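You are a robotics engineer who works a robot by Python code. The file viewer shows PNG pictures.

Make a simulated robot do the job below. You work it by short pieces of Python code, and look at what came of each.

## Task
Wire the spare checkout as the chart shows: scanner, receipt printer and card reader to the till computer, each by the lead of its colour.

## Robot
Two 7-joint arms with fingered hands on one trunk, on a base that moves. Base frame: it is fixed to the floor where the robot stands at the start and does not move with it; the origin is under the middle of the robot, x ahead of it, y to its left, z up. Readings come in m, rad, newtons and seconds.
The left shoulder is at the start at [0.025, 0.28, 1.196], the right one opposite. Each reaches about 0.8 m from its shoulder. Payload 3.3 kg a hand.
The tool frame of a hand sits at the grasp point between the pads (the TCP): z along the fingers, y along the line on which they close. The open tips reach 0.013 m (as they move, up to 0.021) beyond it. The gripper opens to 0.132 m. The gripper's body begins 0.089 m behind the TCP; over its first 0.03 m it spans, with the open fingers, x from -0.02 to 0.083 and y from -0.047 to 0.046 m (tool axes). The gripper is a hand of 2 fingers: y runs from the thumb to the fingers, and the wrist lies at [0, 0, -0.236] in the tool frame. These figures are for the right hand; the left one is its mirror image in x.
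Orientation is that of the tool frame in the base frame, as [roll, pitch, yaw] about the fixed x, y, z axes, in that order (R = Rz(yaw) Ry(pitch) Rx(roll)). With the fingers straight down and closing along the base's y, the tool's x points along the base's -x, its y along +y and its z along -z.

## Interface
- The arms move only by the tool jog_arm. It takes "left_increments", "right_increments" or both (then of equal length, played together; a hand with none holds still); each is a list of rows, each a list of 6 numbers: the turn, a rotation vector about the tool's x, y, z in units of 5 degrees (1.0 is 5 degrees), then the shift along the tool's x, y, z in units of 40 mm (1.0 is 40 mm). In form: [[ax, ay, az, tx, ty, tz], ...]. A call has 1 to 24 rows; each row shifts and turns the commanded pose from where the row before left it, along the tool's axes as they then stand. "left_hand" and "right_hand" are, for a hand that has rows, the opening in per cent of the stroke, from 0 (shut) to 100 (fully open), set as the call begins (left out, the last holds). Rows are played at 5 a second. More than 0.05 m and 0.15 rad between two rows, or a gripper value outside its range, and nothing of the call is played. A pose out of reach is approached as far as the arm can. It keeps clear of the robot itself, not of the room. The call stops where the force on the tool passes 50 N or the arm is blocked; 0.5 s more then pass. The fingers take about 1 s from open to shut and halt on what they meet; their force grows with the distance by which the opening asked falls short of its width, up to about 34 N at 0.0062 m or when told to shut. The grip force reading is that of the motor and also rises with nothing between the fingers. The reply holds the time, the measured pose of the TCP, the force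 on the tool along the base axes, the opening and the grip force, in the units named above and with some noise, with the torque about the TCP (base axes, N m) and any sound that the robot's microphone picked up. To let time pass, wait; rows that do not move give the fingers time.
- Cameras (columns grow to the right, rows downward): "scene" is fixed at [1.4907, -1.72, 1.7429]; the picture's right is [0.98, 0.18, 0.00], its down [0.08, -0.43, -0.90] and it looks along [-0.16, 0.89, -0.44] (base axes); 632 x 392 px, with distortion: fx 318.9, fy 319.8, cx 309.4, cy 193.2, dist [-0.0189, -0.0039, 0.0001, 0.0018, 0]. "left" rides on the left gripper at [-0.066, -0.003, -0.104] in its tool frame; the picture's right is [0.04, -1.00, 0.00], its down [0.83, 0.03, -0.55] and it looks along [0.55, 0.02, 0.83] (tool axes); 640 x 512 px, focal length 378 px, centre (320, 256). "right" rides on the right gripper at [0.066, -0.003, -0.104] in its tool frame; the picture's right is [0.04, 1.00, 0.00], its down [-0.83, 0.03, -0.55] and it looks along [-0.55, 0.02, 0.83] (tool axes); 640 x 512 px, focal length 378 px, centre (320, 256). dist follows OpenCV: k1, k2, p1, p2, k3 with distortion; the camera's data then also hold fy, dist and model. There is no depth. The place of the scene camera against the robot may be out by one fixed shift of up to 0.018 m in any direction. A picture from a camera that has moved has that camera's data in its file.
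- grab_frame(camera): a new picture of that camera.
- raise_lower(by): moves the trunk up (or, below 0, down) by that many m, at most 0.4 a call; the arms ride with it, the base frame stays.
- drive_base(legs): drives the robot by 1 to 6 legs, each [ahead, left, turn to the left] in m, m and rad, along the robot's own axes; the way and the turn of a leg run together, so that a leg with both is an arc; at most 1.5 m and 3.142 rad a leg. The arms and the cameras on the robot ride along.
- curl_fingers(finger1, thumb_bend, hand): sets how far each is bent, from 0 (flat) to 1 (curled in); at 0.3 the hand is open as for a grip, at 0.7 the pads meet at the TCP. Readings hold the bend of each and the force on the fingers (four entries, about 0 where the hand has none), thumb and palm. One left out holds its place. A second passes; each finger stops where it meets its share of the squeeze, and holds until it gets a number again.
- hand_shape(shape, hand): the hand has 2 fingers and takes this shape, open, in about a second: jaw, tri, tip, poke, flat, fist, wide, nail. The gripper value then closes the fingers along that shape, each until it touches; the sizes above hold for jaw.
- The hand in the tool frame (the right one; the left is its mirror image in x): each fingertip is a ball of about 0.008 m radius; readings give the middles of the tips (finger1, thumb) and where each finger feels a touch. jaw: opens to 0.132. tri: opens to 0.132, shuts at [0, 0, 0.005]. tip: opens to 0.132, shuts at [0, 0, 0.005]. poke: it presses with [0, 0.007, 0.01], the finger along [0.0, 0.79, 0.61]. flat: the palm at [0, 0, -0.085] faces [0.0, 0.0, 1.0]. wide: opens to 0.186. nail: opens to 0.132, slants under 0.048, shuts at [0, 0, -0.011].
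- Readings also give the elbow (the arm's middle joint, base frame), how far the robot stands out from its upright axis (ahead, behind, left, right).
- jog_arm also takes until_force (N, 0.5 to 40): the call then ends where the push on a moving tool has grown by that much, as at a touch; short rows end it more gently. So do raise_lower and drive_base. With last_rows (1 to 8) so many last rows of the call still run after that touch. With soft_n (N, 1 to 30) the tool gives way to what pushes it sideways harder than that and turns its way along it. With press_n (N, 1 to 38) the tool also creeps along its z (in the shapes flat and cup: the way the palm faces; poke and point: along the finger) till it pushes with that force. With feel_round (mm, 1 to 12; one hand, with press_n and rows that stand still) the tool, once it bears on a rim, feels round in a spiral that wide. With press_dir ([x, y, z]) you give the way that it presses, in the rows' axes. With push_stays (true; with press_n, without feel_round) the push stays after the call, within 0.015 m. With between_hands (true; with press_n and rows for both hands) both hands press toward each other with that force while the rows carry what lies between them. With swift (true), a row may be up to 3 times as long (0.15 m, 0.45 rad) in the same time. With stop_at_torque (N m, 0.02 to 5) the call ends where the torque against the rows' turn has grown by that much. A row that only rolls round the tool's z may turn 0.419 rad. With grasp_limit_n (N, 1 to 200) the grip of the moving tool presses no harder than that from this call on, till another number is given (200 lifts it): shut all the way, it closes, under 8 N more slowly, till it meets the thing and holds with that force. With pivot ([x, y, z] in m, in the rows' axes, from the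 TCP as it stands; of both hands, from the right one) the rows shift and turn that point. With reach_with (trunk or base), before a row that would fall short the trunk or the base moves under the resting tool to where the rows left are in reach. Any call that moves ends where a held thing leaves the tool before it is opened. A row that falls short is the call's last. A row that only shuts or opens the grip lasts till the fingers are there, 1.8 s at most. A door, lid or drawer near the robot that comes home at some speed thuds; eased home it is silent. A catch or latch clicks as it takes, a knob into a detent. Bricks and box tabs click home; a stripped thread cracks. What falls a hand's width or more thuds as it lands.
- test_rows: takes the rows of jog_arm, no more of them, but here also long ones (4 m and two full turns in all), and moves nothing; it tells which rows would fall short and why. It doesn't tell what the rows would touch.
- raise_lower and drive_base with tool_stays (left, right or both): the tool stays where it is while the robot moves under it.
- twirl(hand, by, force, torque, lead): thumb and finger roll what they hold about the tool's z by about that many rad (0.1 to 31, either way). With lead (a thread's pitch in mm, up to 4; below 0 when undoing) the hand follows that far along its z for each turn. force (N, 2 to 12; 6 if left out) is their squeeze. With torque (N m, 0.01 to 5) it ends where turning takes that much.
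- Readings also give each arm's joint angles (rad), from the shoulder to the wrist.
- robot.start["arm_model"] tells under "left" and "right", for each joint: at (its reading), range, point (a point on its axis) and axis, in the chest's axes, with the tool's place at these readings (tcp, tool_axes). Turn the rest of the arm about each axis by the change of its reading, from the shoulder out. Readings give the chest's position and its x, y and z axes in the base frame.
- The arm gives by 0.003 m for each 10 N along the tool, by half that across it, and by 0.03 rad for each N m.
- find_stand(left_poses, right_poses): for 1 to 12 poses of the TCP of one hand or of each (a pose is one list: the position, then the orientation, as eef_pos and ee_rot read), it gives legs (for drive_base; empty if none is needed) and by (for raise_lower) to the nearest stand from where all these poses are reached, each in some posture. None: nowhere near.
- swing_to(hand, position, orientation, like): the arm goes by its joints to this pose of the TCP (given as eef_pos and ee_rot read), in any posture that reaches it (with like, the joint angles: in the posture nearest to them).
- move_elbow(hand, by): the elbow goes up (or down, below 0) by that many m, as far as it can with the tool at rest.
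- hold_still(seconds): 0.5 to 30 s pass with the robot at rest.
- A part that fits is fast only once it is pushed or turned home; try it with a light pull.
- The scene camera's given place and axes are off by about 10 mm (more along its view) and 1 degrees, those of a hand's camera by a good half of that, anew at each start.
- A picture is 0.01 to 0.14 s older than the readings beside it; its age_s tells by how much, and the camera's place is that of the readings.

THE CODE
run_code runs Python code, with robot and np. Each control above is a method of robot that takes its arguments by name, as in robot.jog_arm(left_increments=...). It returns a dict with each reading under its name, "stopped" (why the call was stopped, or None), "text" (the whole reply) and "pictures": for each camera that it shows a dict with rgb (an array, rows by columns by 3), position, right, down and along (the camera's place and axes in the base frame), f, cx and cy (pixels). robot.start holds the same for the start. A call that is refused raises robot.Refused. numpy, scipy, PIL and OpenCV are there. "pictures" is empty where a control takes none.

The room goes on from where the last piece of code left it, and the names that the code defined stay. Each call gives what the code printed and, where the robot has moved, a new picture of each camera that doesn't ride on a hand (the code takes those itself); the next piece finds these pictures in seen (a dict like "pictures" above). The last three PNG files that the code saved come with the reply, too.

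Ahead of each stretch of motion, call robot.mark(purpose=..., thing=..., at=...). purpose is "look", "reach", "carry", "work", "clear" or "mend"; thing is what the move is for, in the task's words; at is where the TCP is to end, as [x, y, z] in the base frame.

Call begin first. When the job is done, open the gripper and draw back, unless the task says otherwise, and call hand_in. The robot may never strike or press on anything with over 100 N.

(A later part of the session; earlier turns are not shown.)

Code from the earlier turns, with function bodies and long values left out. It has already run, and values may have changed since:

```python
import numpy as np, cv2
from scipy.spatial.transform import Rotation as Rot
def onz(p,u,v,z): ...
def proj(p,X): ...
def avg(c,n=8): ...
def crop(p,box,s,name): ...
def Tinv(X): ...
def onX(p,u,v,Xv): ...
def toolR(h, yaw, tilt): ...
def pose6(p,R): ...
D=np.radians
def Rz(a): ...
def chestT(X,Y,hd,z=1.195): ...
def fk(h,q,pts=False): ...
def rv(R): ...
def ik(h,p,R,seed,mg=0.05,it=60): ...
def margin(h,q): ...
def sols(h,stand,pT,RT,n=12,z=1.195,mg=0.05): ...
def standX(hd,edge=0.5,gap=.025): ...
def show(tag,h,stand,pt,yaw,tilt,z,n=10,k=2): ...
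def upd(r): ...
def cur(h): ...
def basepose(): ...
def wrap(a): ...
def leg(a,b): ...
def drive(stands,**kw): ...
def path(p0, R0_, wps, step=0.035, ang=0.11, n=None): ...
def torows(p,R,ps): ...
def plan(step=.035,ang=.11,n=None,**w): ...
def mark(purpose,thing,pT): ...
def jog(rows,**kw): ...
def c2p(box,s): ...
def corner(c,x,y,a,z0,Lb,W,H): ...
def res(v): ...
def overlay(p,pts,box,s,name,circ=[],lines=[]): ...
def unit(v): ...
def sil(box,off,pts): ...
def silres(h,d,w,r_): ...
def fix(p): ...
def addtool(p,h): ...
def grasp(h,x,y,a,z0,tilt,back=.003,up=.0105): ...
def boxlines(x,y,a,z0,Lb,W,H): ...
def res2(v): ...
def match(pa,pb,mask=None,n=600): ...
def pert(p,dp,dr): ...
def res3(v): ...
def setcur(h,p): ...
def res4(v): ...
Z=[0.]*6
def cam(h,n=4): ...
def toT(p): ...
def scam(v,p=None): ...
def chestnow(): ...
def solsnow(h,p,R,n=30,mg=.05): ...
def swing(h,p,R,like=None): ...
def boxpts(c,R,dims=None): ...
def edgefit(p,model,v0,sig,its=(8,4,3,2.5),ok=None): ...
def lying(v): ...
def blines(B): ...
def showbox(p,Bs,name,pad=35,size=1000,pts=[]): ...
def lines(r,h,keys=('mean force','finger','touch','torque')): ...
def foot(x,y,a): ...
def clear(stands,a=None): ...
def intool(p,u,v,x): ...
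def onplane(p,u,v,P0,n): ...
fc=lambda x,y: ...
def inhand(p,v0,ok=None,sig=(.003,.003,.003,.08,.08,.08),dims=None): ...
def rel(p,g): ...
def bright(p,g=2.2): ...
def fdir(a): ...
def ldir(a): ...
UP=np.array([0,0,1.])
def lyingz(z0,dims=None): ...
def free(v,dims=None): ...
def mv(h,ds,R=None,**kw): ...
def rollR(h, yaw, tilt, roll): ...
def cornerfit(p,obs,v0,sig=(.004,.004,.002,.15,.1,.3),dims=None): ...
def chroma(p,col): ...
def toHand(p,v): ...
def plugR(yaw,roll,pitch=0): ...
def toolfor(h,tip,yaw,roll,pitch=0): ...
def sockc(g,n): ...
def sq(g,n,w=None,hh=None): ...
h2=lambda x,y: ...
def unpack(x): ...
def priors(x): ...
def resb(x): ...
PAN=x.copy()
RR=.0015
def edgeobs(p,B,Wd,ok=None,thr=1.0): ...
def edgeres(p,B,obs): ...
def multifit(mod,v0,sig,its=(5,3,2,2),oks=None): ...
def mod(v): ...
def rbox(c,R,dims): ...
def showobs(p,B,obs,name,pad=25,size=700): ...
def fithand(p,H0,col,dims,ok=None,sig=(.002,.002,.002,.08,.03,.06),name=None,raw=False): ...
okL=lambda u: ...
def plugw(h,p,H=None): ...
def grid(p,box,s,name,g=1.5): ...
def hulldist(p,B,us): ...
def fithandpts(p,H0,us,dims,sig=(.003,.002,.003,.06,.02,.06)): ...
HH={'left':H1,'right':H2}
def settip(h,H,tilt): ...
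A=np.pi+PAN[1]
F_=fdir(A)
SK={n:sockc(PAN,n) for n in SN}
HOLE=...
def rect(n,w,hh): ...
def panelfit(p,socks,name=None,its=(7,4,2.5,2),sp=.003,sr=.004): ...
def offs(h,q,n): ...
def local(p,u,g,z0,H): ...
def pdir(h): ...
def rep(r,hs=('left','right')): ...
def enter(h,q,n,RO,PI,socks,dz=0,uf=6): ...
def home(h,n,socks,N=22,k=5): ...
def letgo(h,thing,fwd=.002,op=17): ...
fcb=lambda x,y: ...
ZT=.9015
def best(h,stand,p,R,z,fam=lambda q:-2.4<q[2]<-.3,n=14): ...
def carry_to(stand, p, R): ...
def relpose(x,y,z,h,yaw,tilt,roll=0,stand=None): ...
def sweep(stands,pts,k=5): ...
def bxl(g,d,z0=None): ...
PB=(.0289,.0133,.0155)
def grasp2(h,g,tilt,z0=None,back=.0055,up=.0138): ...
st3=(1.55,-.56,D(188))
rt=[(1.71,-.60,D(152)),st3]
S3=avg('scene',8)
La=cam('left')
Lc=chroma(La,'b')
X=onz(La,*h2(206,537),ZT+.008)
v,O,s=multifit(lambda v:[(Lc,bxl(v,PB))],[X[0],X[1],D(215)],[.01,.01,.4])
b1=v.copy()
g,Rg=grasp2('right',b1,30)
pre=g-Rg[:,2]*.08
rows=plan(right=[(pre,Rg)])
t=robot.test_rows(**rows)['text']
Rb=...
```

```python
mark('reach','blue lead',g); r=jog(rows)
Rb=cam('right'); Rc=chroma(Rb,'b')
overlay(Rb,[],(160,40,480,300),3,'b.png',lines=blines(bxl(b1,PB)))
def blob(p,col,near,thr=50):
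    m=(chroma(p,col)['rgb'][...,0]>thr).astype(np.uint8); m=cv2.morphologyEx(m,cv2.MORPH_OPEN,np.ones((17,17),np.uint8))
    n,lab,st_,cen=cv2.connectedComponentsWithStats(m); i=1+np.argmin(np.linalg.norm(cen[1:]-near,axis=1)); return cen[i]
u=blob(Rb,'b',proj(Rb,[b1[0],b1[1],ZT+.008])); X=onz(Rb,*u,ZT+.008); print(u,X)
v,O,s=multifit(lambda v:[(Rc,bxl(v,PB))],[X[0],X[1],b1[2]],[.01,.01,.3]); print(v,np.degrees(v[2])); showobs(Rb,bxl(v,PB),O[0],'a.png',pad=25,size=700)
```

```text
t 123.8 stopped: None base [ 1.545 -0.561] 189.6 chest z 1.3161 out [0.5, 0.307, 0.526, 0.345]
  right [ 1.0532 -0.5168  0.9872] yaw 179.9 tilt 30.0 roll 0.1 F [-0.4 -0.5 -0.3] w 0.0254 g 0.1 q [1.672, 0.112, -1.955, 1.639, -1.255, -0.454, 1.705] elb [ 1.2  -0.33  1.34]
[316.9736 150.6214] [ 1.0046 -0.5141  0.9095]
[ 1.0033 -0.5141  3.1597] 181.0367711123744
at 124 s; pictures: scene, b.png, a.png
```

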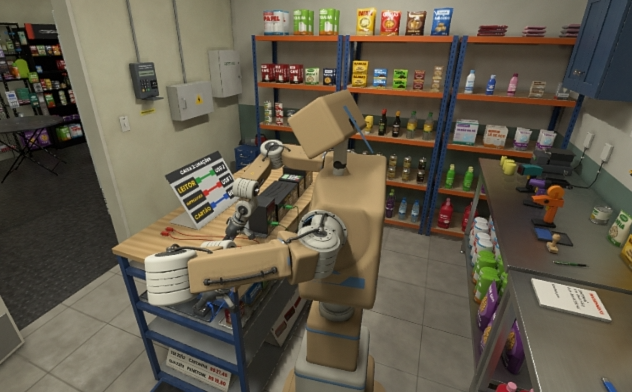

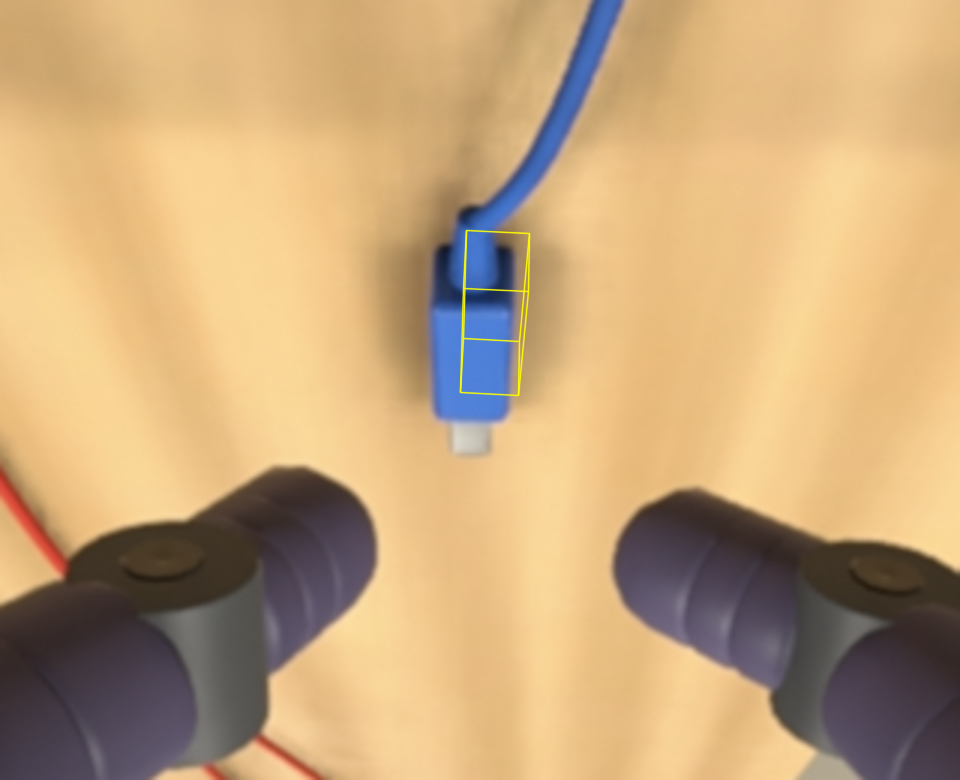

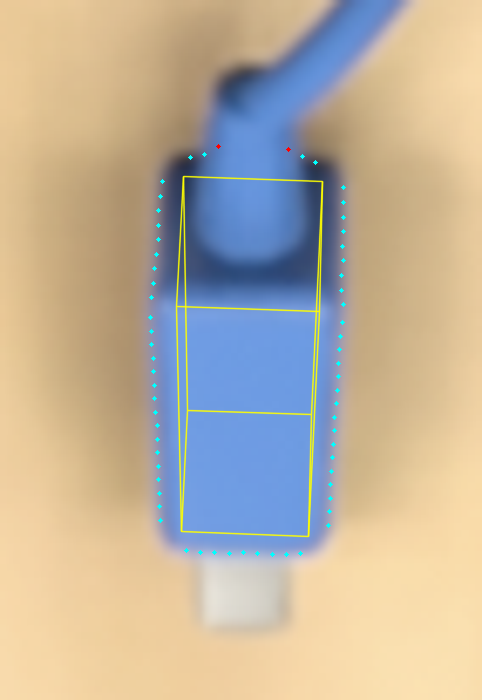

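```python
b1=v+np.array([.001,0,0]); g,Rg=grasp2('right',b1,30); setcur('right',pert(Rb,np.array([0,0,-.0012]),np.zeros(3)))
r=jog(plan(right=[(g+UP*.022-fdir(b1[2])*.008,Rg),(g,Rg)],step=.014)); lines(r,'right',('touch','finger')); print(g)
Rb=cam('right'); Rc=chroma(Rb,'b')
v,O,s=multifit(lambda v:[(Rc,bxl(v,PB))],b1,[.005,.005,.1]); print(v,np.degrees(v[2]))
t,R=Rb['tool']; e1=R.T@(np.r_[v[:2],ZT+PB[2]/2]-t); print('in tool',e1)
if abs(e1[1])<.002 and t[2]<.9175:
    r=jog({'right_increments':[Z]},right_hand=0); lines(r,'right')
    Rb2=cam('right'); Rc=chroma(Rb2,'b')
    v,O,s=multifit(lambda v:[(Rc,bxl(v,PB))],v,[.005,.005,.1],oks=[lambda u:u[1]<200 or u[1]>245]); print(v,np.degrees(v[2])); showobs(Rb2,bxl(v,PB),O[0],'a.png',pad=70,size=800)
    t,R=Rb2['tool']; e2=R.T@(np.r_[v[:2],ZT+PB[2]/2]-t); print('in tool',e2,R.T@Rz(v[2]))
```

```text
t 125.7 stopped: None base [ 1.545 -0.562] 189.6 chest z 1.3162 out [0.54, 0.307, 0.526, 0.354]
  right [ 1.0106 -0.5143  0.9148] yaw -178.7 tilt 30.0 roll -0.3 F [-0.8 -0.8  1.5] w 0.0255 g 0.2 q [1.508, 0.098, -2.053, 1.332, -0.988, -0.476, 1.384] elb [ 1.19 -0.33  1.28]
['right_finger forces: [0.0, 0.1, 0.1, 0.0, 1.1, 0.0]', 'right_fingertips: [[0.0001, 0.022, 0.0054], [-0.001, -0.021, 0.0056]]', 'right_touch: [-, [0.0052, -0.0234, 0.0137]]']
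[ 1.0098 -0.514   0.9153]
[ 1.0068 -0.5129  3.1425] 180.0497885015667
in tool [-0.0012 -0.0004  0.007 ]
t 126.8 stopped: None base [ 1.545 -0.562] 189.6 chest z 1.3162 out [0.538, 0.307, 0.526, 0.354]
  right [ 1.0121 -0.5126  0.9146] yaw -178.6 tilt 30.0 roll -0.2 F [-0.5  0.7  0.3] w 0.0103 g 17.3 q [1.508, 0.099, -2.053, 1.333, -0.988, -0.476, 1.384] elb [ 1.19 -0.33  1.28]
['right_mean force: [-0.11, 0.63, 1.47]', 'right_wrist_torque: [-0.01, 0.0, -0.01]', 'right_finger forces: [25.7, 0.0, 0.0, 0.0, 25.9, 0.1]', 'right_fingertips: [[-0.0002, 0.013, 0.0043], [-0.0006, -0.0112, 0.0042]]', 'right_touch: [[-0.0008, 0.0078, 0.0037], [0.0003, -0.0057, 0.0033]]']
[ 1.0066 -0.5128  3.1449] 180.18870886584074
in tool [-0.002   0.      0.0068] [[-0.8658 -0.0182 -0.5   ]
 [-0.0204  0.9998 -0.001 ]
 [ 0.4999  0.0093 -0.866 ]]
at 127 s; pictures: scene, a.png
```

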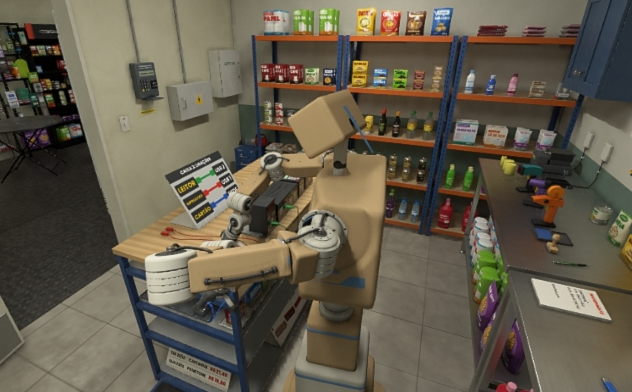

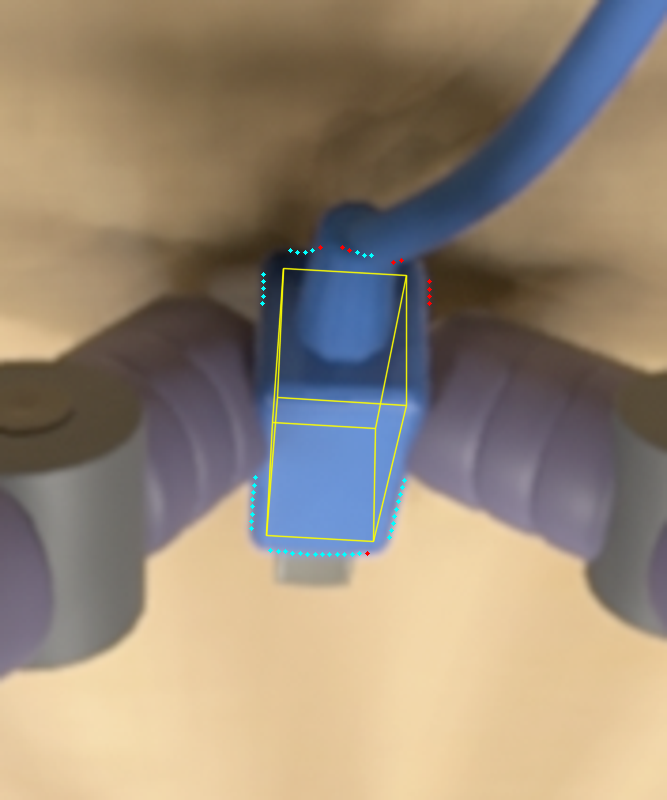

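```python
HH['right']=(np.array([-.0016,0,.0069]),toolR('right',D(-.6),D(30)).T@Rz(D(-1.2)))
HH['right']=(np.array([-.0016,0,.0069]),toolR('right',0,D(30)).T@Rz(D(-.6)))
TIP=.0265
p,R=cur('right')
wr=[(p+UP*.05-fdir(np.pi)*.015,R),relpose(.41,-.08,1.03,'right',0,30,55)]
wl=[relpose(.41,.10,1.03,'left',0,32,-55)]
rows=plan(left=wl,right=wr); t=robot.test_rows(**rows)['text']; print(t)
st4=(1.61,.155,D(184)); rt=[(1.69,-.38,D(184)),st4]; clear(rt); sweep(rt,[wl[-1][0],wr[-1][0]],4)
if 'every row is in reach' in t:
    mark('carry','blue lead',SK['CA']-F_*.06)
    r=jog(rows); r=drive(rt)
    La=cam('left'); Rb=cam('right'); crop(bright(La,1.3),(0,0,640,512),1.6,'a.png'); crop(bright(Rb,1.3),(0,0,640,512),1.6,'b.png')
```

```text
every row is in reach
left fingertips at the last pose, as now bent (base frame): [[0.998, -0.923, 1.038], [0.998, -0.937, 1.019]]
right fingertips at the last pose, as now bent (base frame): [[0.999, -0.765, 1.039], [1.0, -0.752, 1.02]]
[-0.17 -0.16 -0.1 ] {'table': 0.068, 'counter': 0.146, 'trolley': 0.123}
[ 0.04 -0.54  0.  ] {'table': 0.149, 'counter': 0.146}
   [ 1.19 -0.67  1.03] [ 1.16 -0.49  1.03]
   [ 1.22 -0.62  1.03] [ 1.2  -0.44  1.03]
   [ 1.25 -0.56  1.03] [ 1.24 -0.38  1.03]
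   [ 1.29 -0.51  1.03] [ 1.28 -0.33  1.03]
   [ 1.27 -0.37  1.03] [ 1.26 -0.2   1.03]
   [ 1.25 -0.24  1.03] [ 1.24 -0.06  1.03]
   [ 1.23 -0.11  1.03] [1.22 0.07 1.03]
   [1.21 0.03 1.03] [1.2  0.21 1.03]
t 130.1 stopped: None base [ 1.545 -0.561] 189.6 chest z 1.3186 out [0.431, 0.307, 0.564, 0.554]
  left [ 1.1584 -0.7258  1.0308] yaw 165.5 tilt 60.8 roll 54.9 F [-1.  -0.1 -0.8] w 0.0104 g 14.6 q [1.299, 0.923, -1.936, 2.169, 0.035, -0.435, 0.904] elb [ 1.43 -1.09  1.26]
  right [ 1.1255 -0.551   1.0328] yaw -145.2 tilt 60.1 roll 55.0 F [ 0.1 -0.3 -0.8] w 0.0103 g 15.4 q [1.293, 0.88, -1.881, 2.128, -0.04, -0.407, 0.955] elb [ 1.25 -0.12  1.26]
t 135.1 stopped: None base [1.618 0.163] 183.2 chest z 1.3188 out [0.431, 0.295, 0.564, 0.555]
  left [1.2092 0.0391 1.0315] yaw 159.4 tilt 60.8 roll 54.9 F [-0.2 -0.5 -0.7] w 0.0104 g 15.6 q [1.3, 0.923, -1.936, 2.166, 0.033, -0.433, 0.906] elb [ 1.44 -0.35  1.26]
  right [1.1972 0.2167 1.0325] yaw -151.1 tilt 60.1 roll 55.0 F [ 0.  -0.7  0.8] w 0.0103 g 15.3 q [1.293, 0.88, -1.881, 2.129, -0.04, -0.407, 0.955] elb [1.37 0.63 1.25]
at 135 s; pictures: scene, a.png, b.png
```

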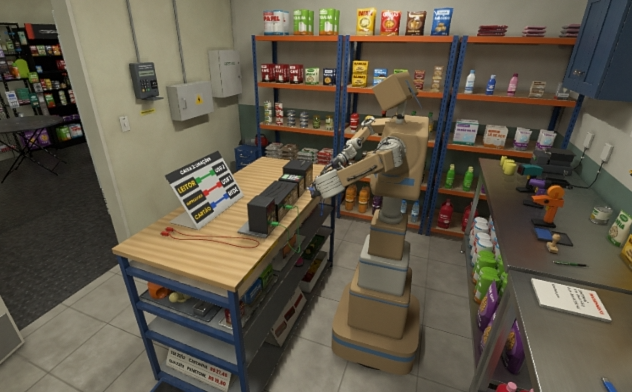

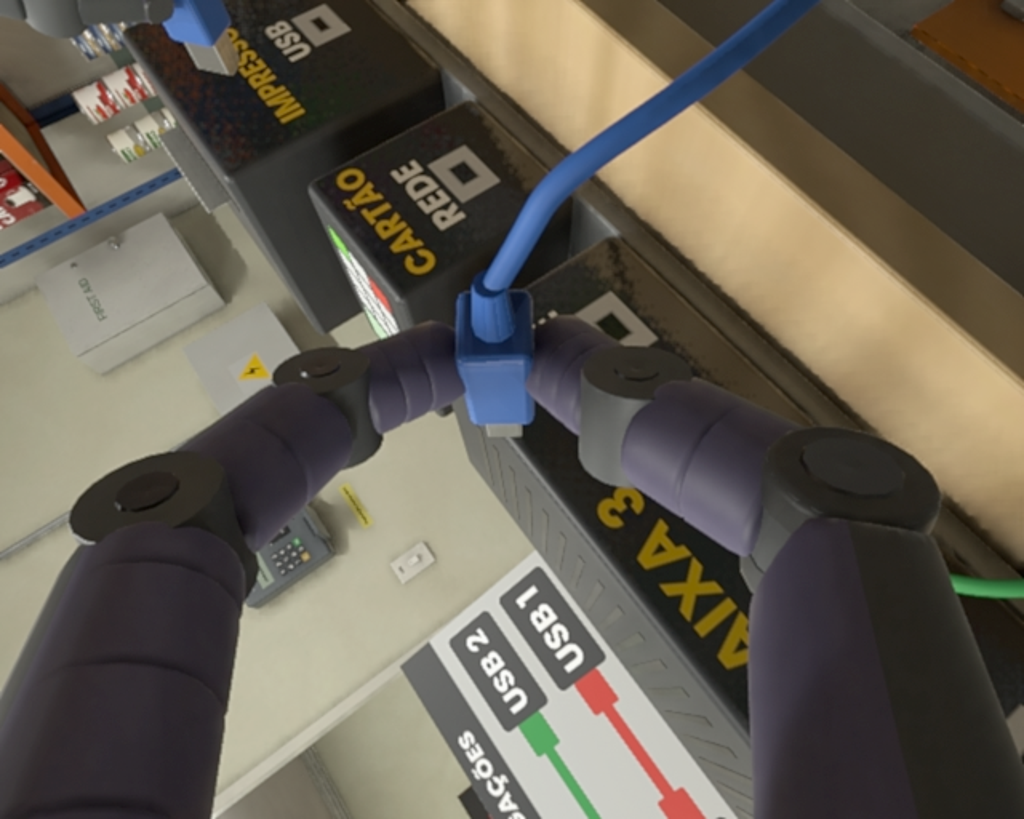

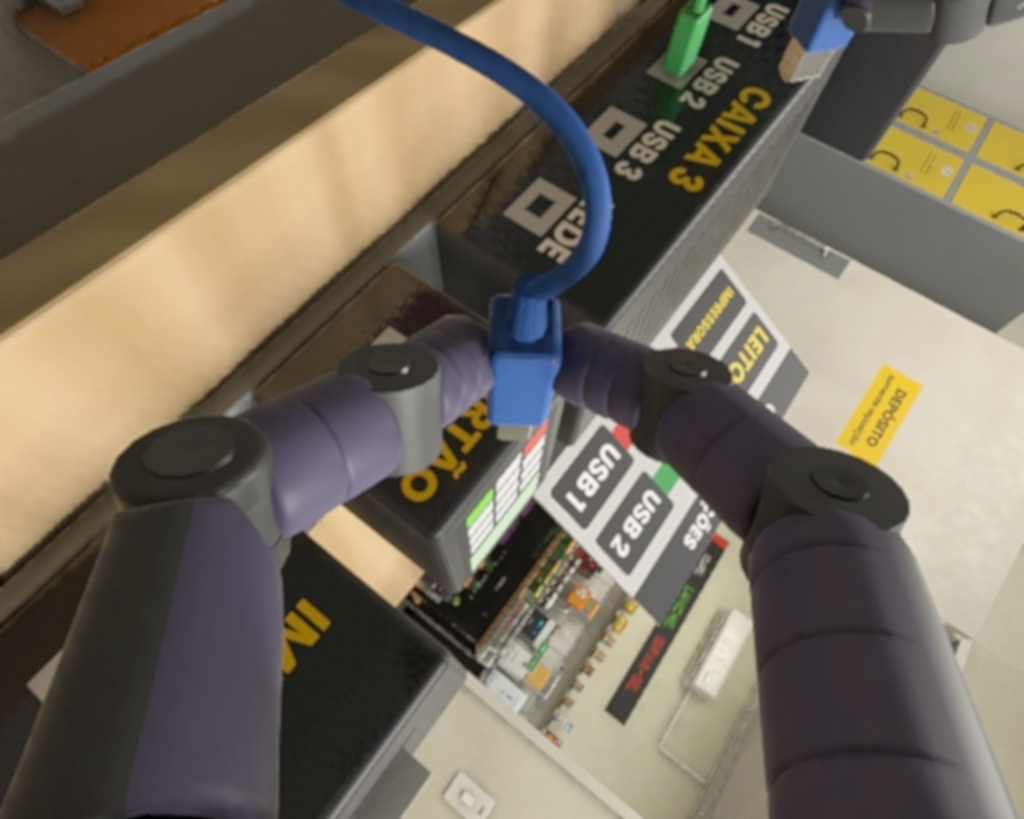

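```python
import inspect
print(SK, A, TIP, HH)
for h in ['left','right']: print(h, cur(h))
```

```text
{'SC': array([ 1.1138, -0.2392,  0.95  ]), 'U1': array([ 1.1053, -0.1237,  0.95  ]), 'U2': array([ 1.1005, -0.0578,  0.95  ]), 'U3': array([1.0957, 0.008 , 0.95  ]), 'RE': array([1.0909, 0.0736, 0.95  ]), 'CA': array([1.0829, 0.1839, 0.95  ])} 3.2144592685629894 0.0265 {'left': (array([0.0011, 0.    , 0.0075]), array([[ 0.8462, -0.    ,  0.5329],
       [ 0.    , -1.    , -0.    ],
       [ 0.5329,  0.    , -0.8462]])), 'right': (array([-0.0016,  0.    ,  0.0069]), array([[-0.866 , -0.0091, -0.5   ],
       [-0.0105,  0.9999,  0.    ],
       [ 0.5   ,  0.0052, -0.866 ]]))}
left (array([1.2092, 0.0391, 1.0315]), array([[-0.8195, -0.0378, -0.5719],
       [-0.4864,  0.5737,  0.659 ],
       [ 0.3032,  0.8182, -0.4885]]))
right (array([1.1972, 0.2167, 1.0325]), array([[ 0.8892,  0.0331, -0.4563],
       [-0.3571, -0.5731, -0.7376],
       [-0.286 ,  0.8188, -0.4978]]))
at 135 s; pictures: none, as the robot has not moved
```

```python
print(PAN,HOLE)
La=cam('left'); Rb=cam('right')
from PIL import Image
Image.fromarray(bright(La,1.3)['rgb'].astype(np.uint8)).resize((1280,1024),Image.LANCZOS).save('a.png')
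Image.fromarray(bright(Rb,1.3)['rgb'].astype(np.uint8)).resize((1280,1024),Image.LANCZOS).save('b.png')
Image.fromarray(robot.grab_frame(camera='scene')['pictures']['scene']['rgb']).resize((1264,784),Image.LANCZOS).save('c.png')
```

```text
[ 1.0963  0.0729  0.95    0.0309  0.0225 -0.2398 -0.1241 -0.058   0.008
  0.0738  0.1844  0.0034  0.003   0.009  -0.0046 -0.0011 -0.0014 -0.0015
  0.0035  0.0018 -0.0072 -0.0035 -0.0093  0.0003 -0.0002 -0.0001 -0.0002
  0.0005  0.0006 -0.     -0.0003  0.0001 -0.0005  0.0001  0.     -0.0001
  0.0003  0.0001  0.0003  0.0003 -0.0002 -0.0002  0.0002 -0.0001  0.001
 -0.0004 -0.    ] {'SC': (0.0136, 0.0059), 'U1': (0.0136, 0.0059), 'U2': (0.0136, 0.0059), 'U3': (0.0136, 0.0059), 'PR': (0.0136, 0.0059), 'RE': (0.0134, 0.0094), 'CA': (0.0134, 0.0094)}
at 135 s; pictures: a.png, b.png, c.png
```

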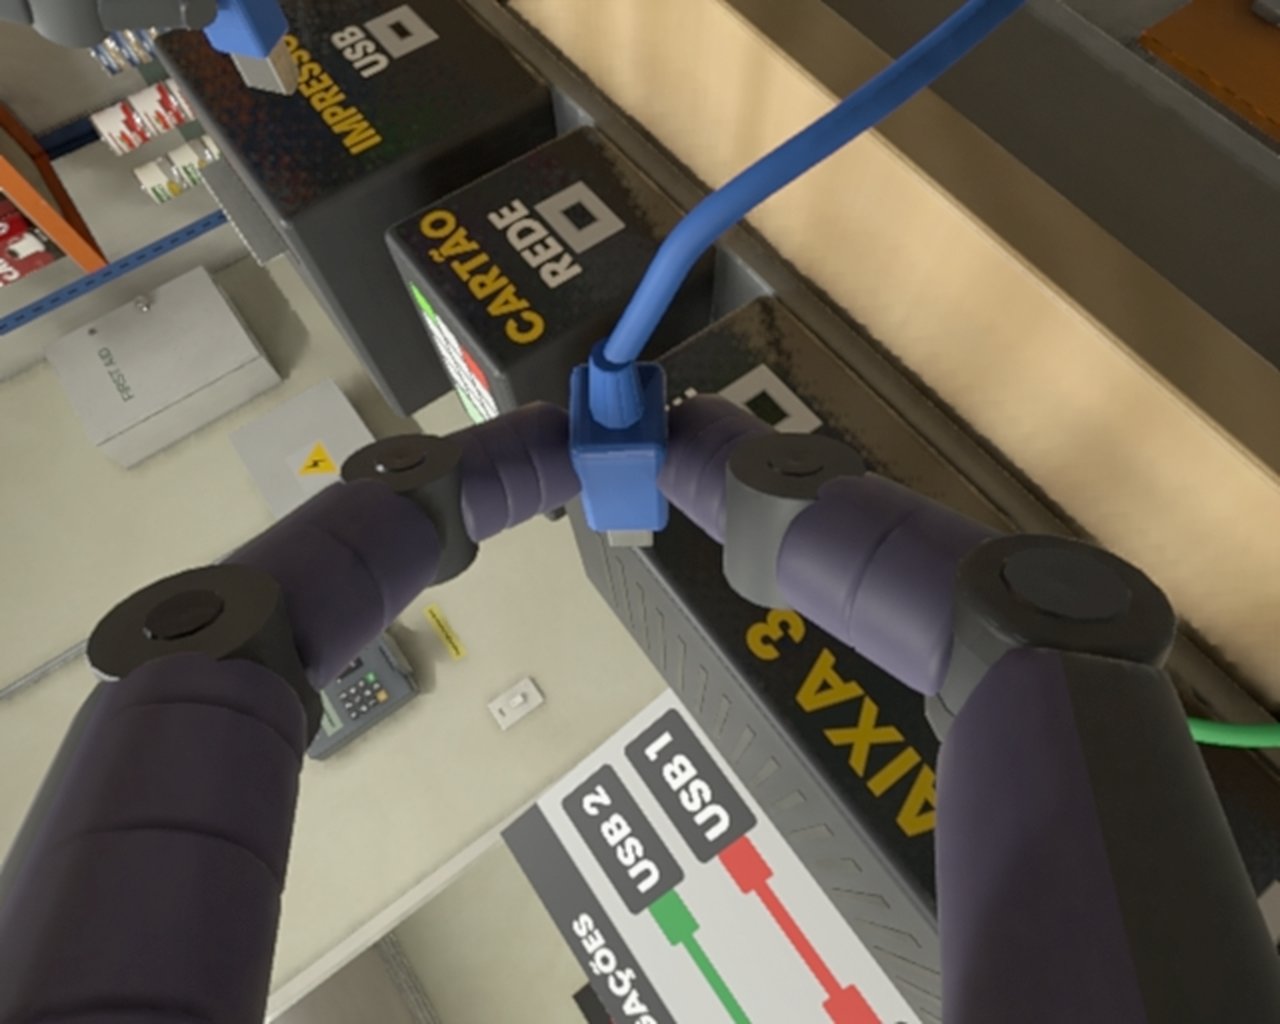

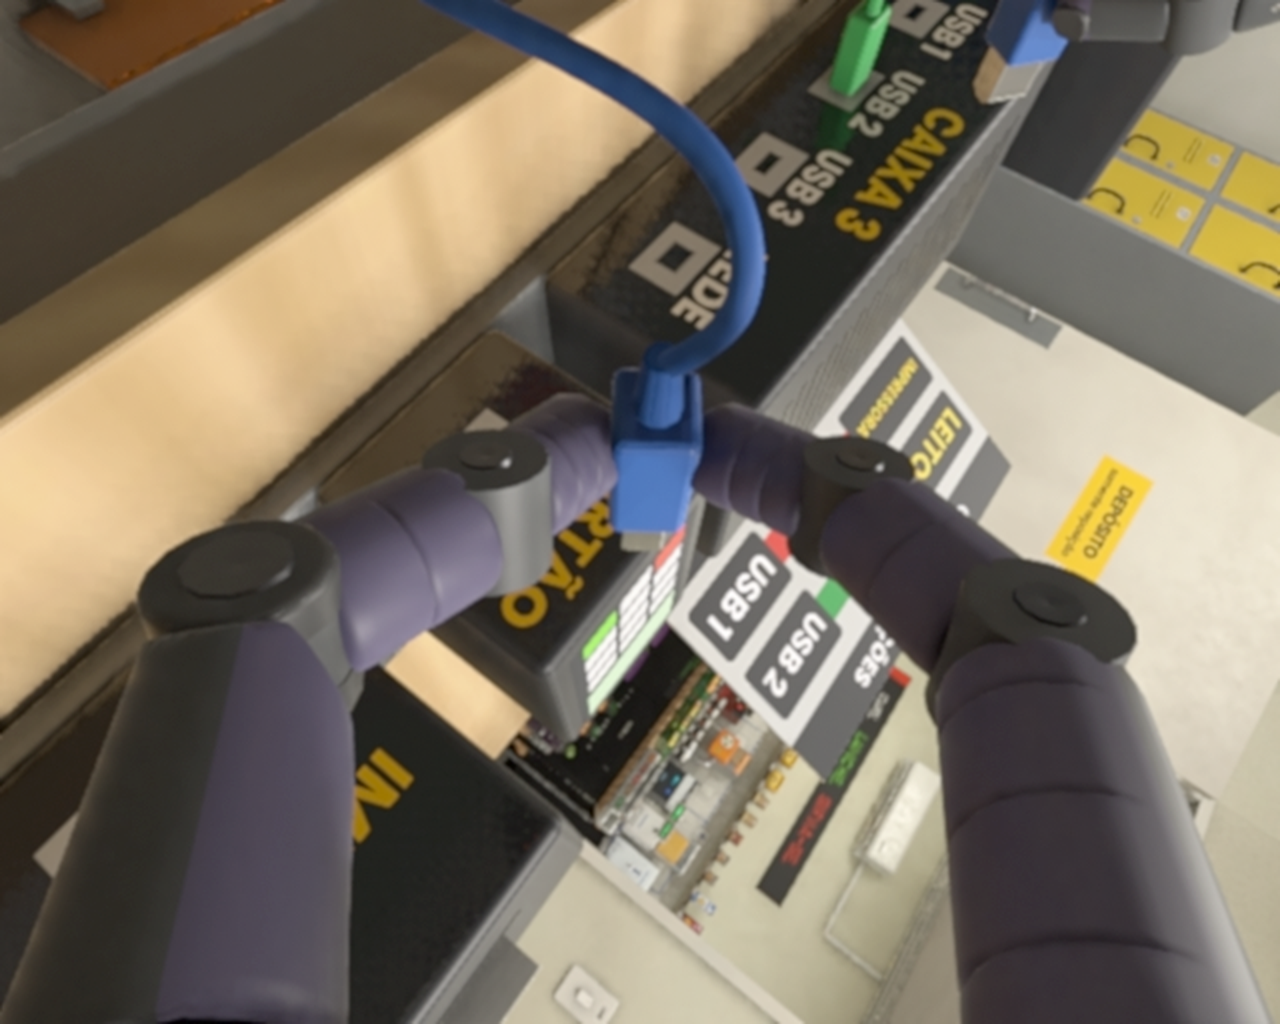

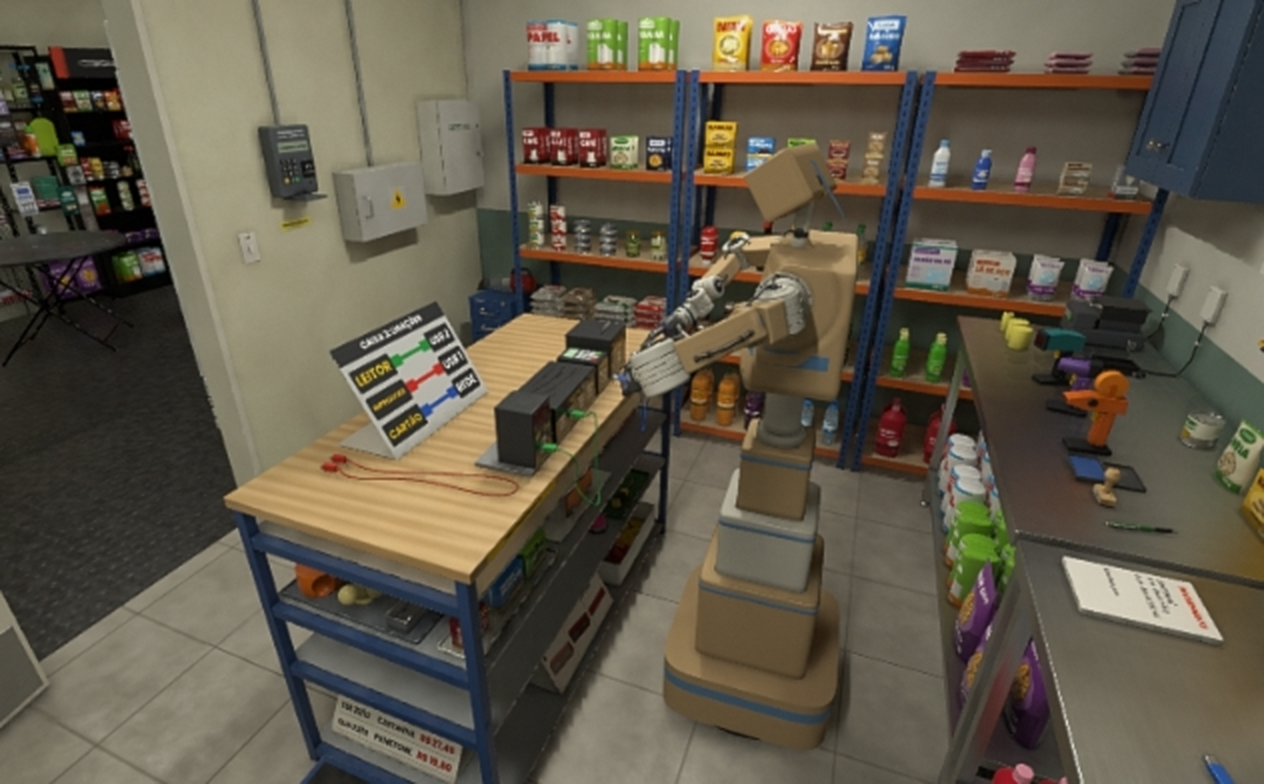

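```python
qb=panelfit(Rb,['RE','U3','U1'],None)
qa=panelfit(La,['CA','RE'],None)
X=onplane(qa,(200,15),SK['CA'],F_) if len(inspect.signature(onplane).parameters)==4 else None
print(X)
def showsock(q,socks,box,s,name):
    ls=[(C[i],C[(i+1)%4]) for n in socks for C in [rect(n,PAN[3],PAN[4]),rect(n,*HOLE[n])] for i in range(4)]
    overlay(bright(q,1.4),[],box,s,name,lines=ls)
showsock(qa,['CA','RE'],(150,0,450,250),4,'a.png')
showsock(qb,['RE','U3','U1','U2','CA'],(220,0,520,250),4,'b.png')
```

```text
panel fit [-0.3 -1.2 -0.7] [-0.04  0.04  0.22] 136 0.24
panel fit [-0.9 -0.6 -0.1] [-0.11 -0.02  0.04] 118 0.13
None
at 135 s; pictures: a.png, b.png
```

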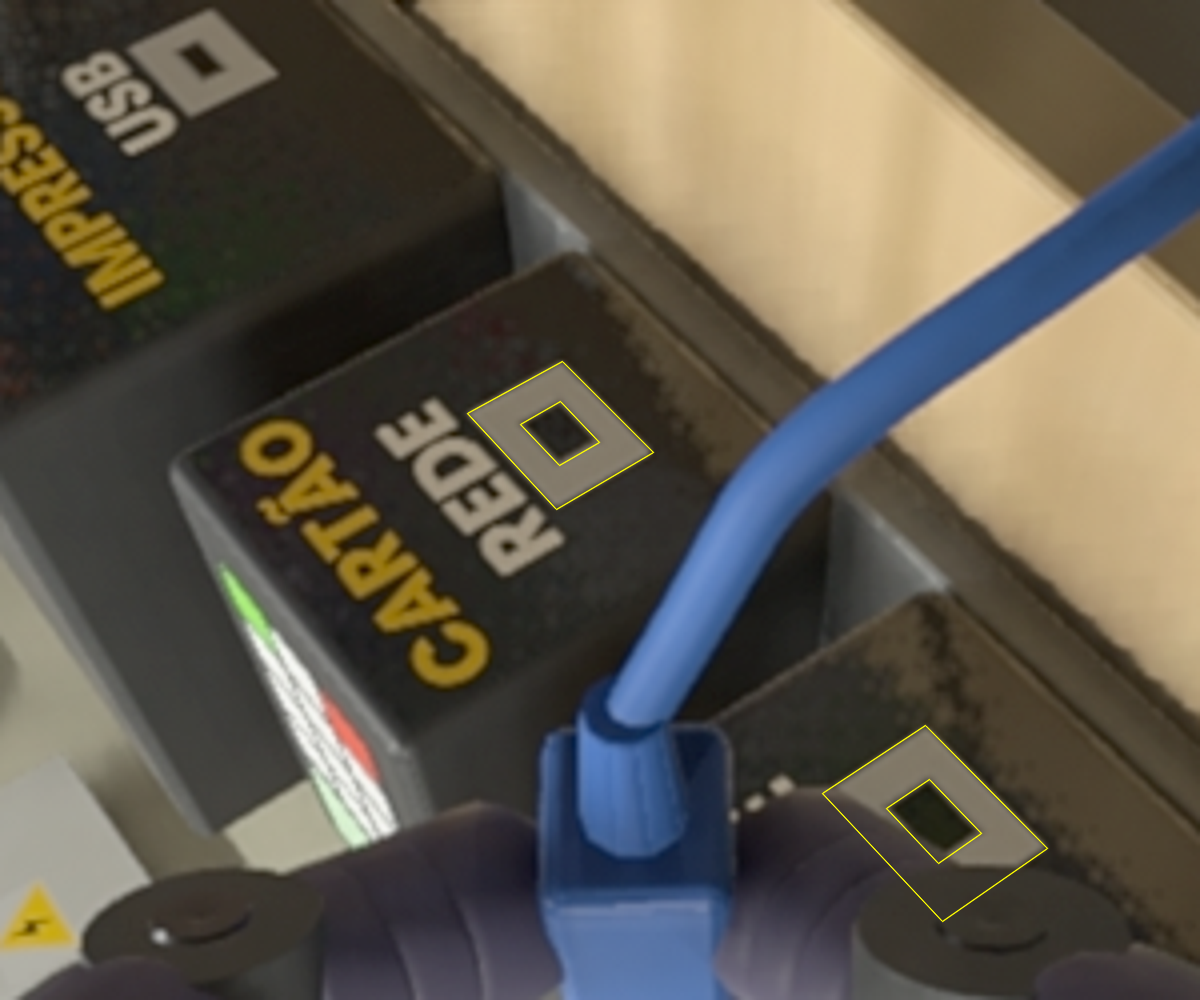

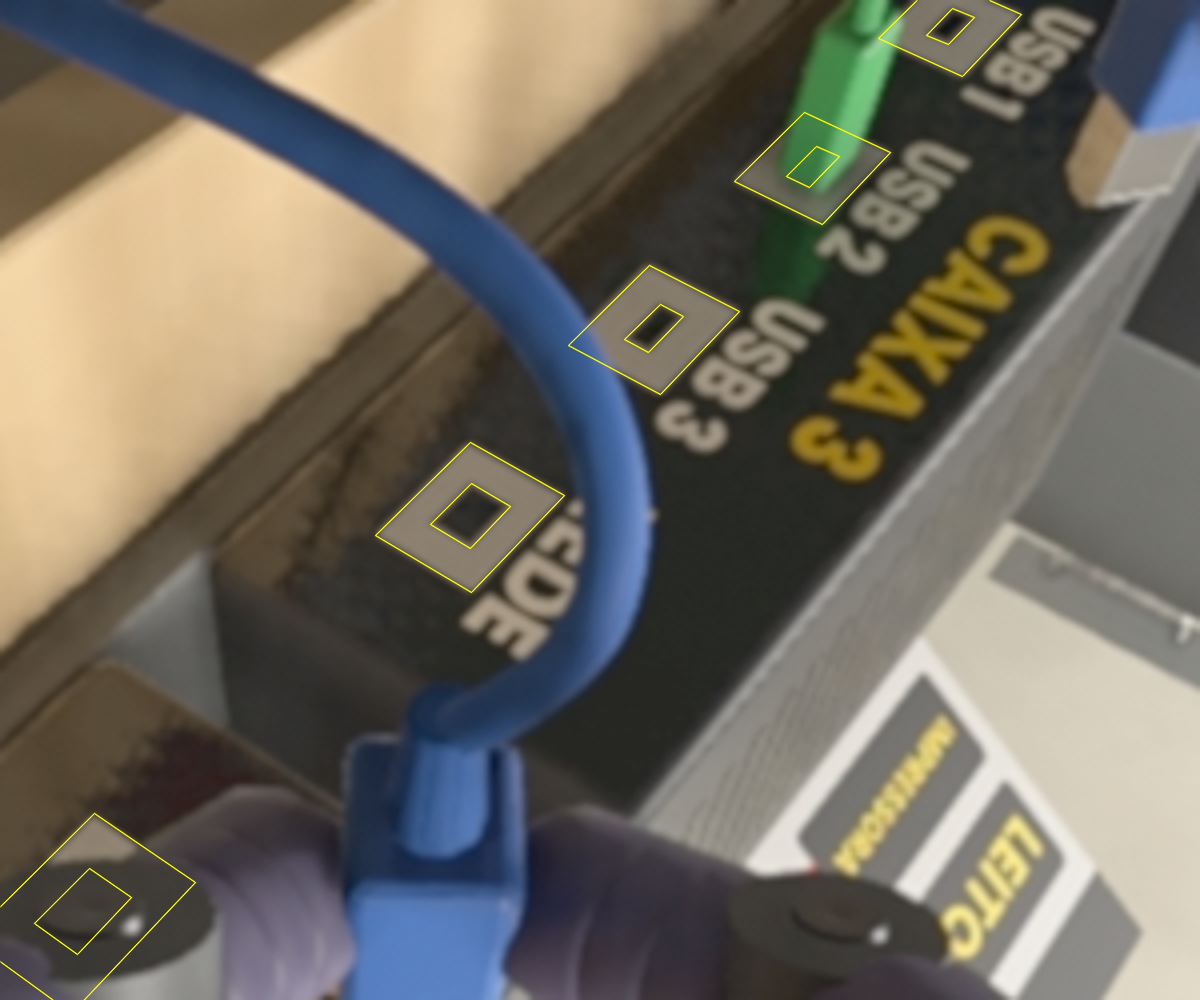

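```python
X=onplane(qa,200.3,15.0,SK['CA'],F_); print(X,(X-SK['CA'])@ldir(PAN[1]))
SK['PR']=np.array([X[0],X[1],.95])
qa=panelfit(La,['CA','RE','PR'],None)
showsock(qa,['CA','RE','PR'],(150,0,450,250),4,'c.png')
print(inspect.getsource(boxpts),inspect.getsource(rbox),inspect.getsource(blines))
def plugls(h,q,dims,bl):
    t,R=q['tool']; Rw=R@HH[h][1]; c=t+R@HH[h][0]
    return blines(boxpts(c,Rw,dims))+blines(boxpts(c+Rw[:,0]*(TIP-.006),Rw,bl))
BL=(.012,.008,.0117)
def tile(items,name):
    ims=[]
    for q,box,s,ls in items:
        overlay(bright(q,1.4),[],box,s,'t.png',lines=ls); ims.append(np.array(Image.open('t.png')))
    H_=max(i.shape[0] for i in ims)
    Image.fromarray(np.hstack([np.pad(i,((0,H_-i.shape[0]),(0,0),(0,0))) for i in ims])).save(name)
lsL=plugls('left',qa,PB,BL); lsR=plugls('right',qb,PB,BL)
tile([(qa,(270,160,350,290),7,lsL),(qb,(285,160,365,290),7,lsR)],'a.png')
tile([(qb,(470,0,560,70),7,lsL),(qa,(80,0,170,70),7,lsR)],'b.png')
import os; os.remove('t.png')
```

```text
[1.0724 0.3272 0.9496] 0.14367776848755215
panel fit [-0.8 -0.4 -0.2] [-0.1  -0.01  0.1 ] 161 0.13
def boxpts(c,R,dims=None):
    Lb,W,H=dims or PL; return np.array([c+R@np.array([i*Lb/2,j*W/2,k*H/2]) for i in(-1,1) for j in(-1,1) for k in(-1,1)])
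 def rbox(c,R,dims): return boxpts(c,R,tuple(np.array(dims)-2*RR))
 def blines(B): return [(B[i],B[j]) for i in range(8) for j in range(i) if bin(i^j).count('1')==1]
at 135 s; pictures: c.png, a.png, b.png
```

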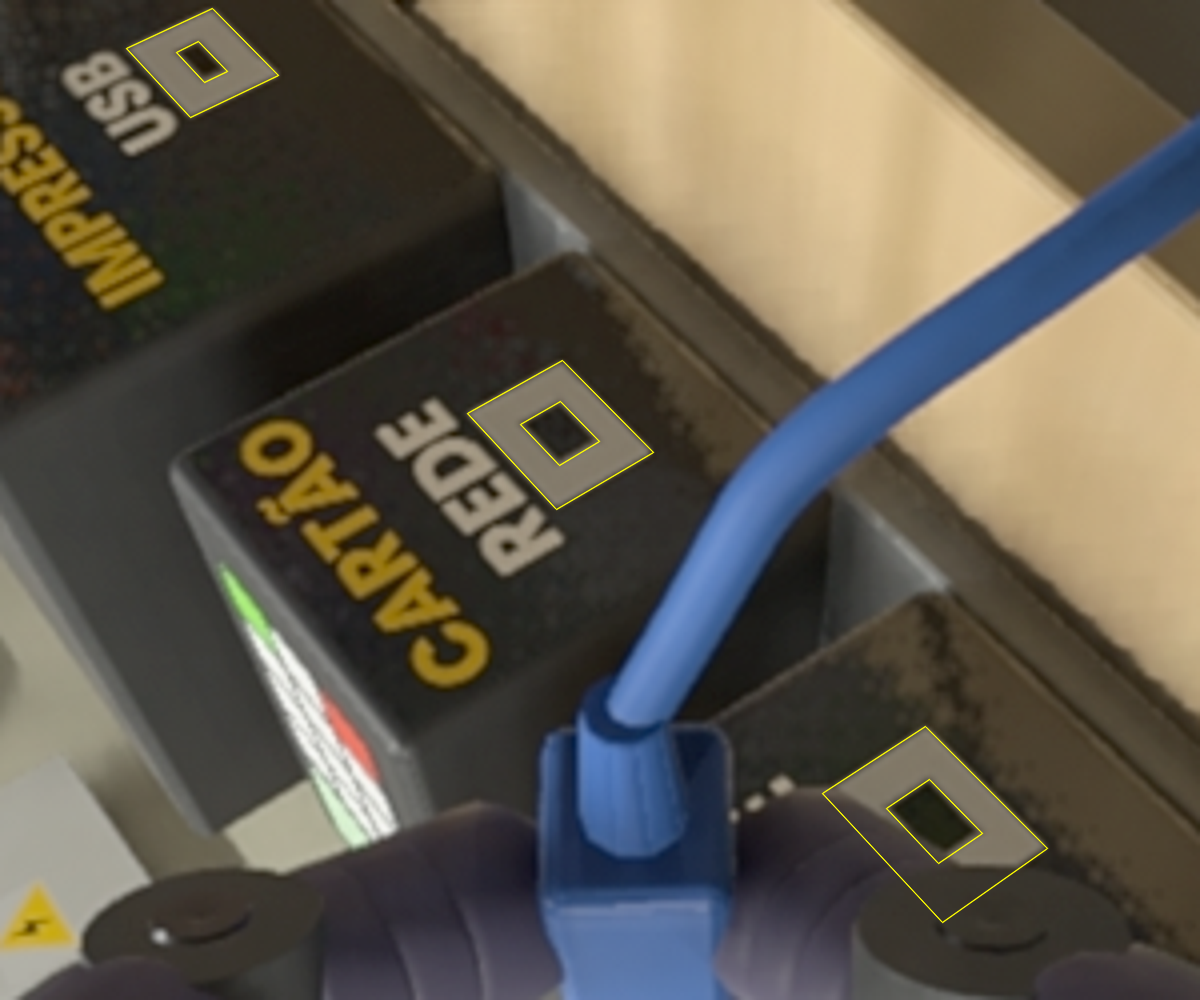

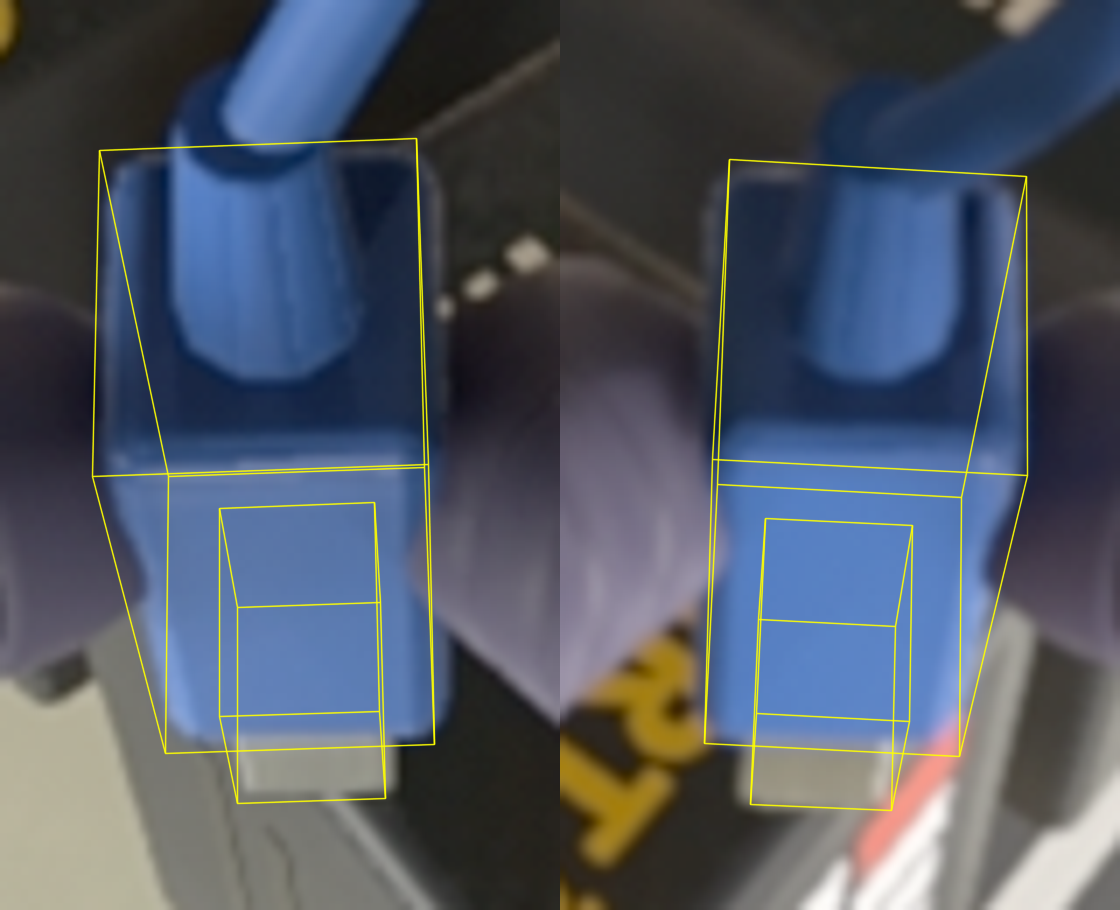

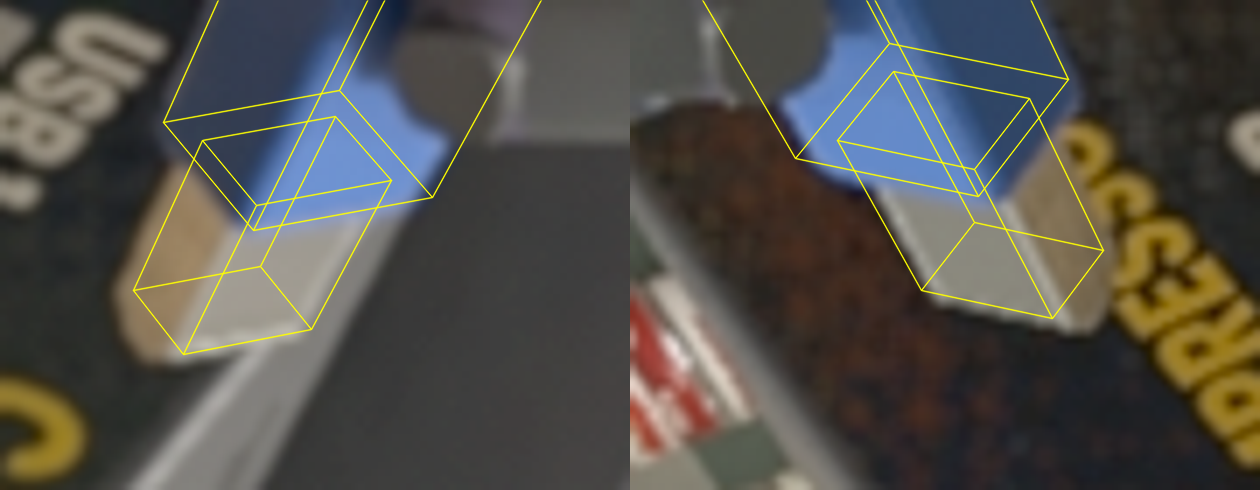

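```python
print(RR)
def inhand(h,q,dims,col,H0=None,sig=(.0015,.001,.001,.04,.04,.03),q2=None):
    c0,R0h=H0 or HH[h]; t,R=q['tool']; pc=chroma(q,col); pc2=chroma(q2,col) if q2 else None
    def pose(v): return c0+R0h@v[:3],R0h@Rot.from_rotvec(v[3:6]).as_matrix()
    def mod(v):
        c,Rp=pose(v); B=rbox(t+R@c,R@Rp,dims); return [(pc,B)]
    v,O,s=multifit(mod,np.zeros(6),sig,its=(4,3,2,2))
    print(h,(v[:3]*1e3).round(2),np.degrees(v[3:]).round(2),len(s.fun),np.median(np.abs(s.fun)).round(2))
    return pose(v)
Hn={h:inhand(h,q,PB,'b') for h,q in [('left',qa),('right',qb)]}
Hold=dict(HH); HH.update(Hn)
lsL=plugls('left',qa,PB,BL); lsR=plugls('right',qb,PB,BL)
tile([(qa,(270,160,350,290),7,lsL),(qb,(285,160,365,290),7,lsR)],'a.png')
tile([(qb,(470,0,560,70),7,lsL),(qa,(80,0,170,70),7,lsR)],'b.png'); os.remove('t.png')
print(HH)
```

```text
0.0015
left [-2.06  0.42  0.55] [ 1.03 -0.89  0.64] 97 0.24
right [-0.94 -0.25  0.43] [-2.14 -0.45 -1.44] 97 0.4
{'left': (array([-0.0004, -0.0004,  0.0059]), array([[ 0.8544, -0.0001,  0.5197],
       [-0.0111, -0.9998,  0.0181],
       [ 0.5195, -0.0212, -0.8542]])), 'right': (array([-0.001 , -0.0002,  0.0061]), array([[-0.8696, -0.0123, -0.4936],
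       [-0.0354,  0.9987,  0.0374],
       [ 0.4925,  0.05  , -0.8689]]))}
at 135 s; pictures: a.png, b.png
```

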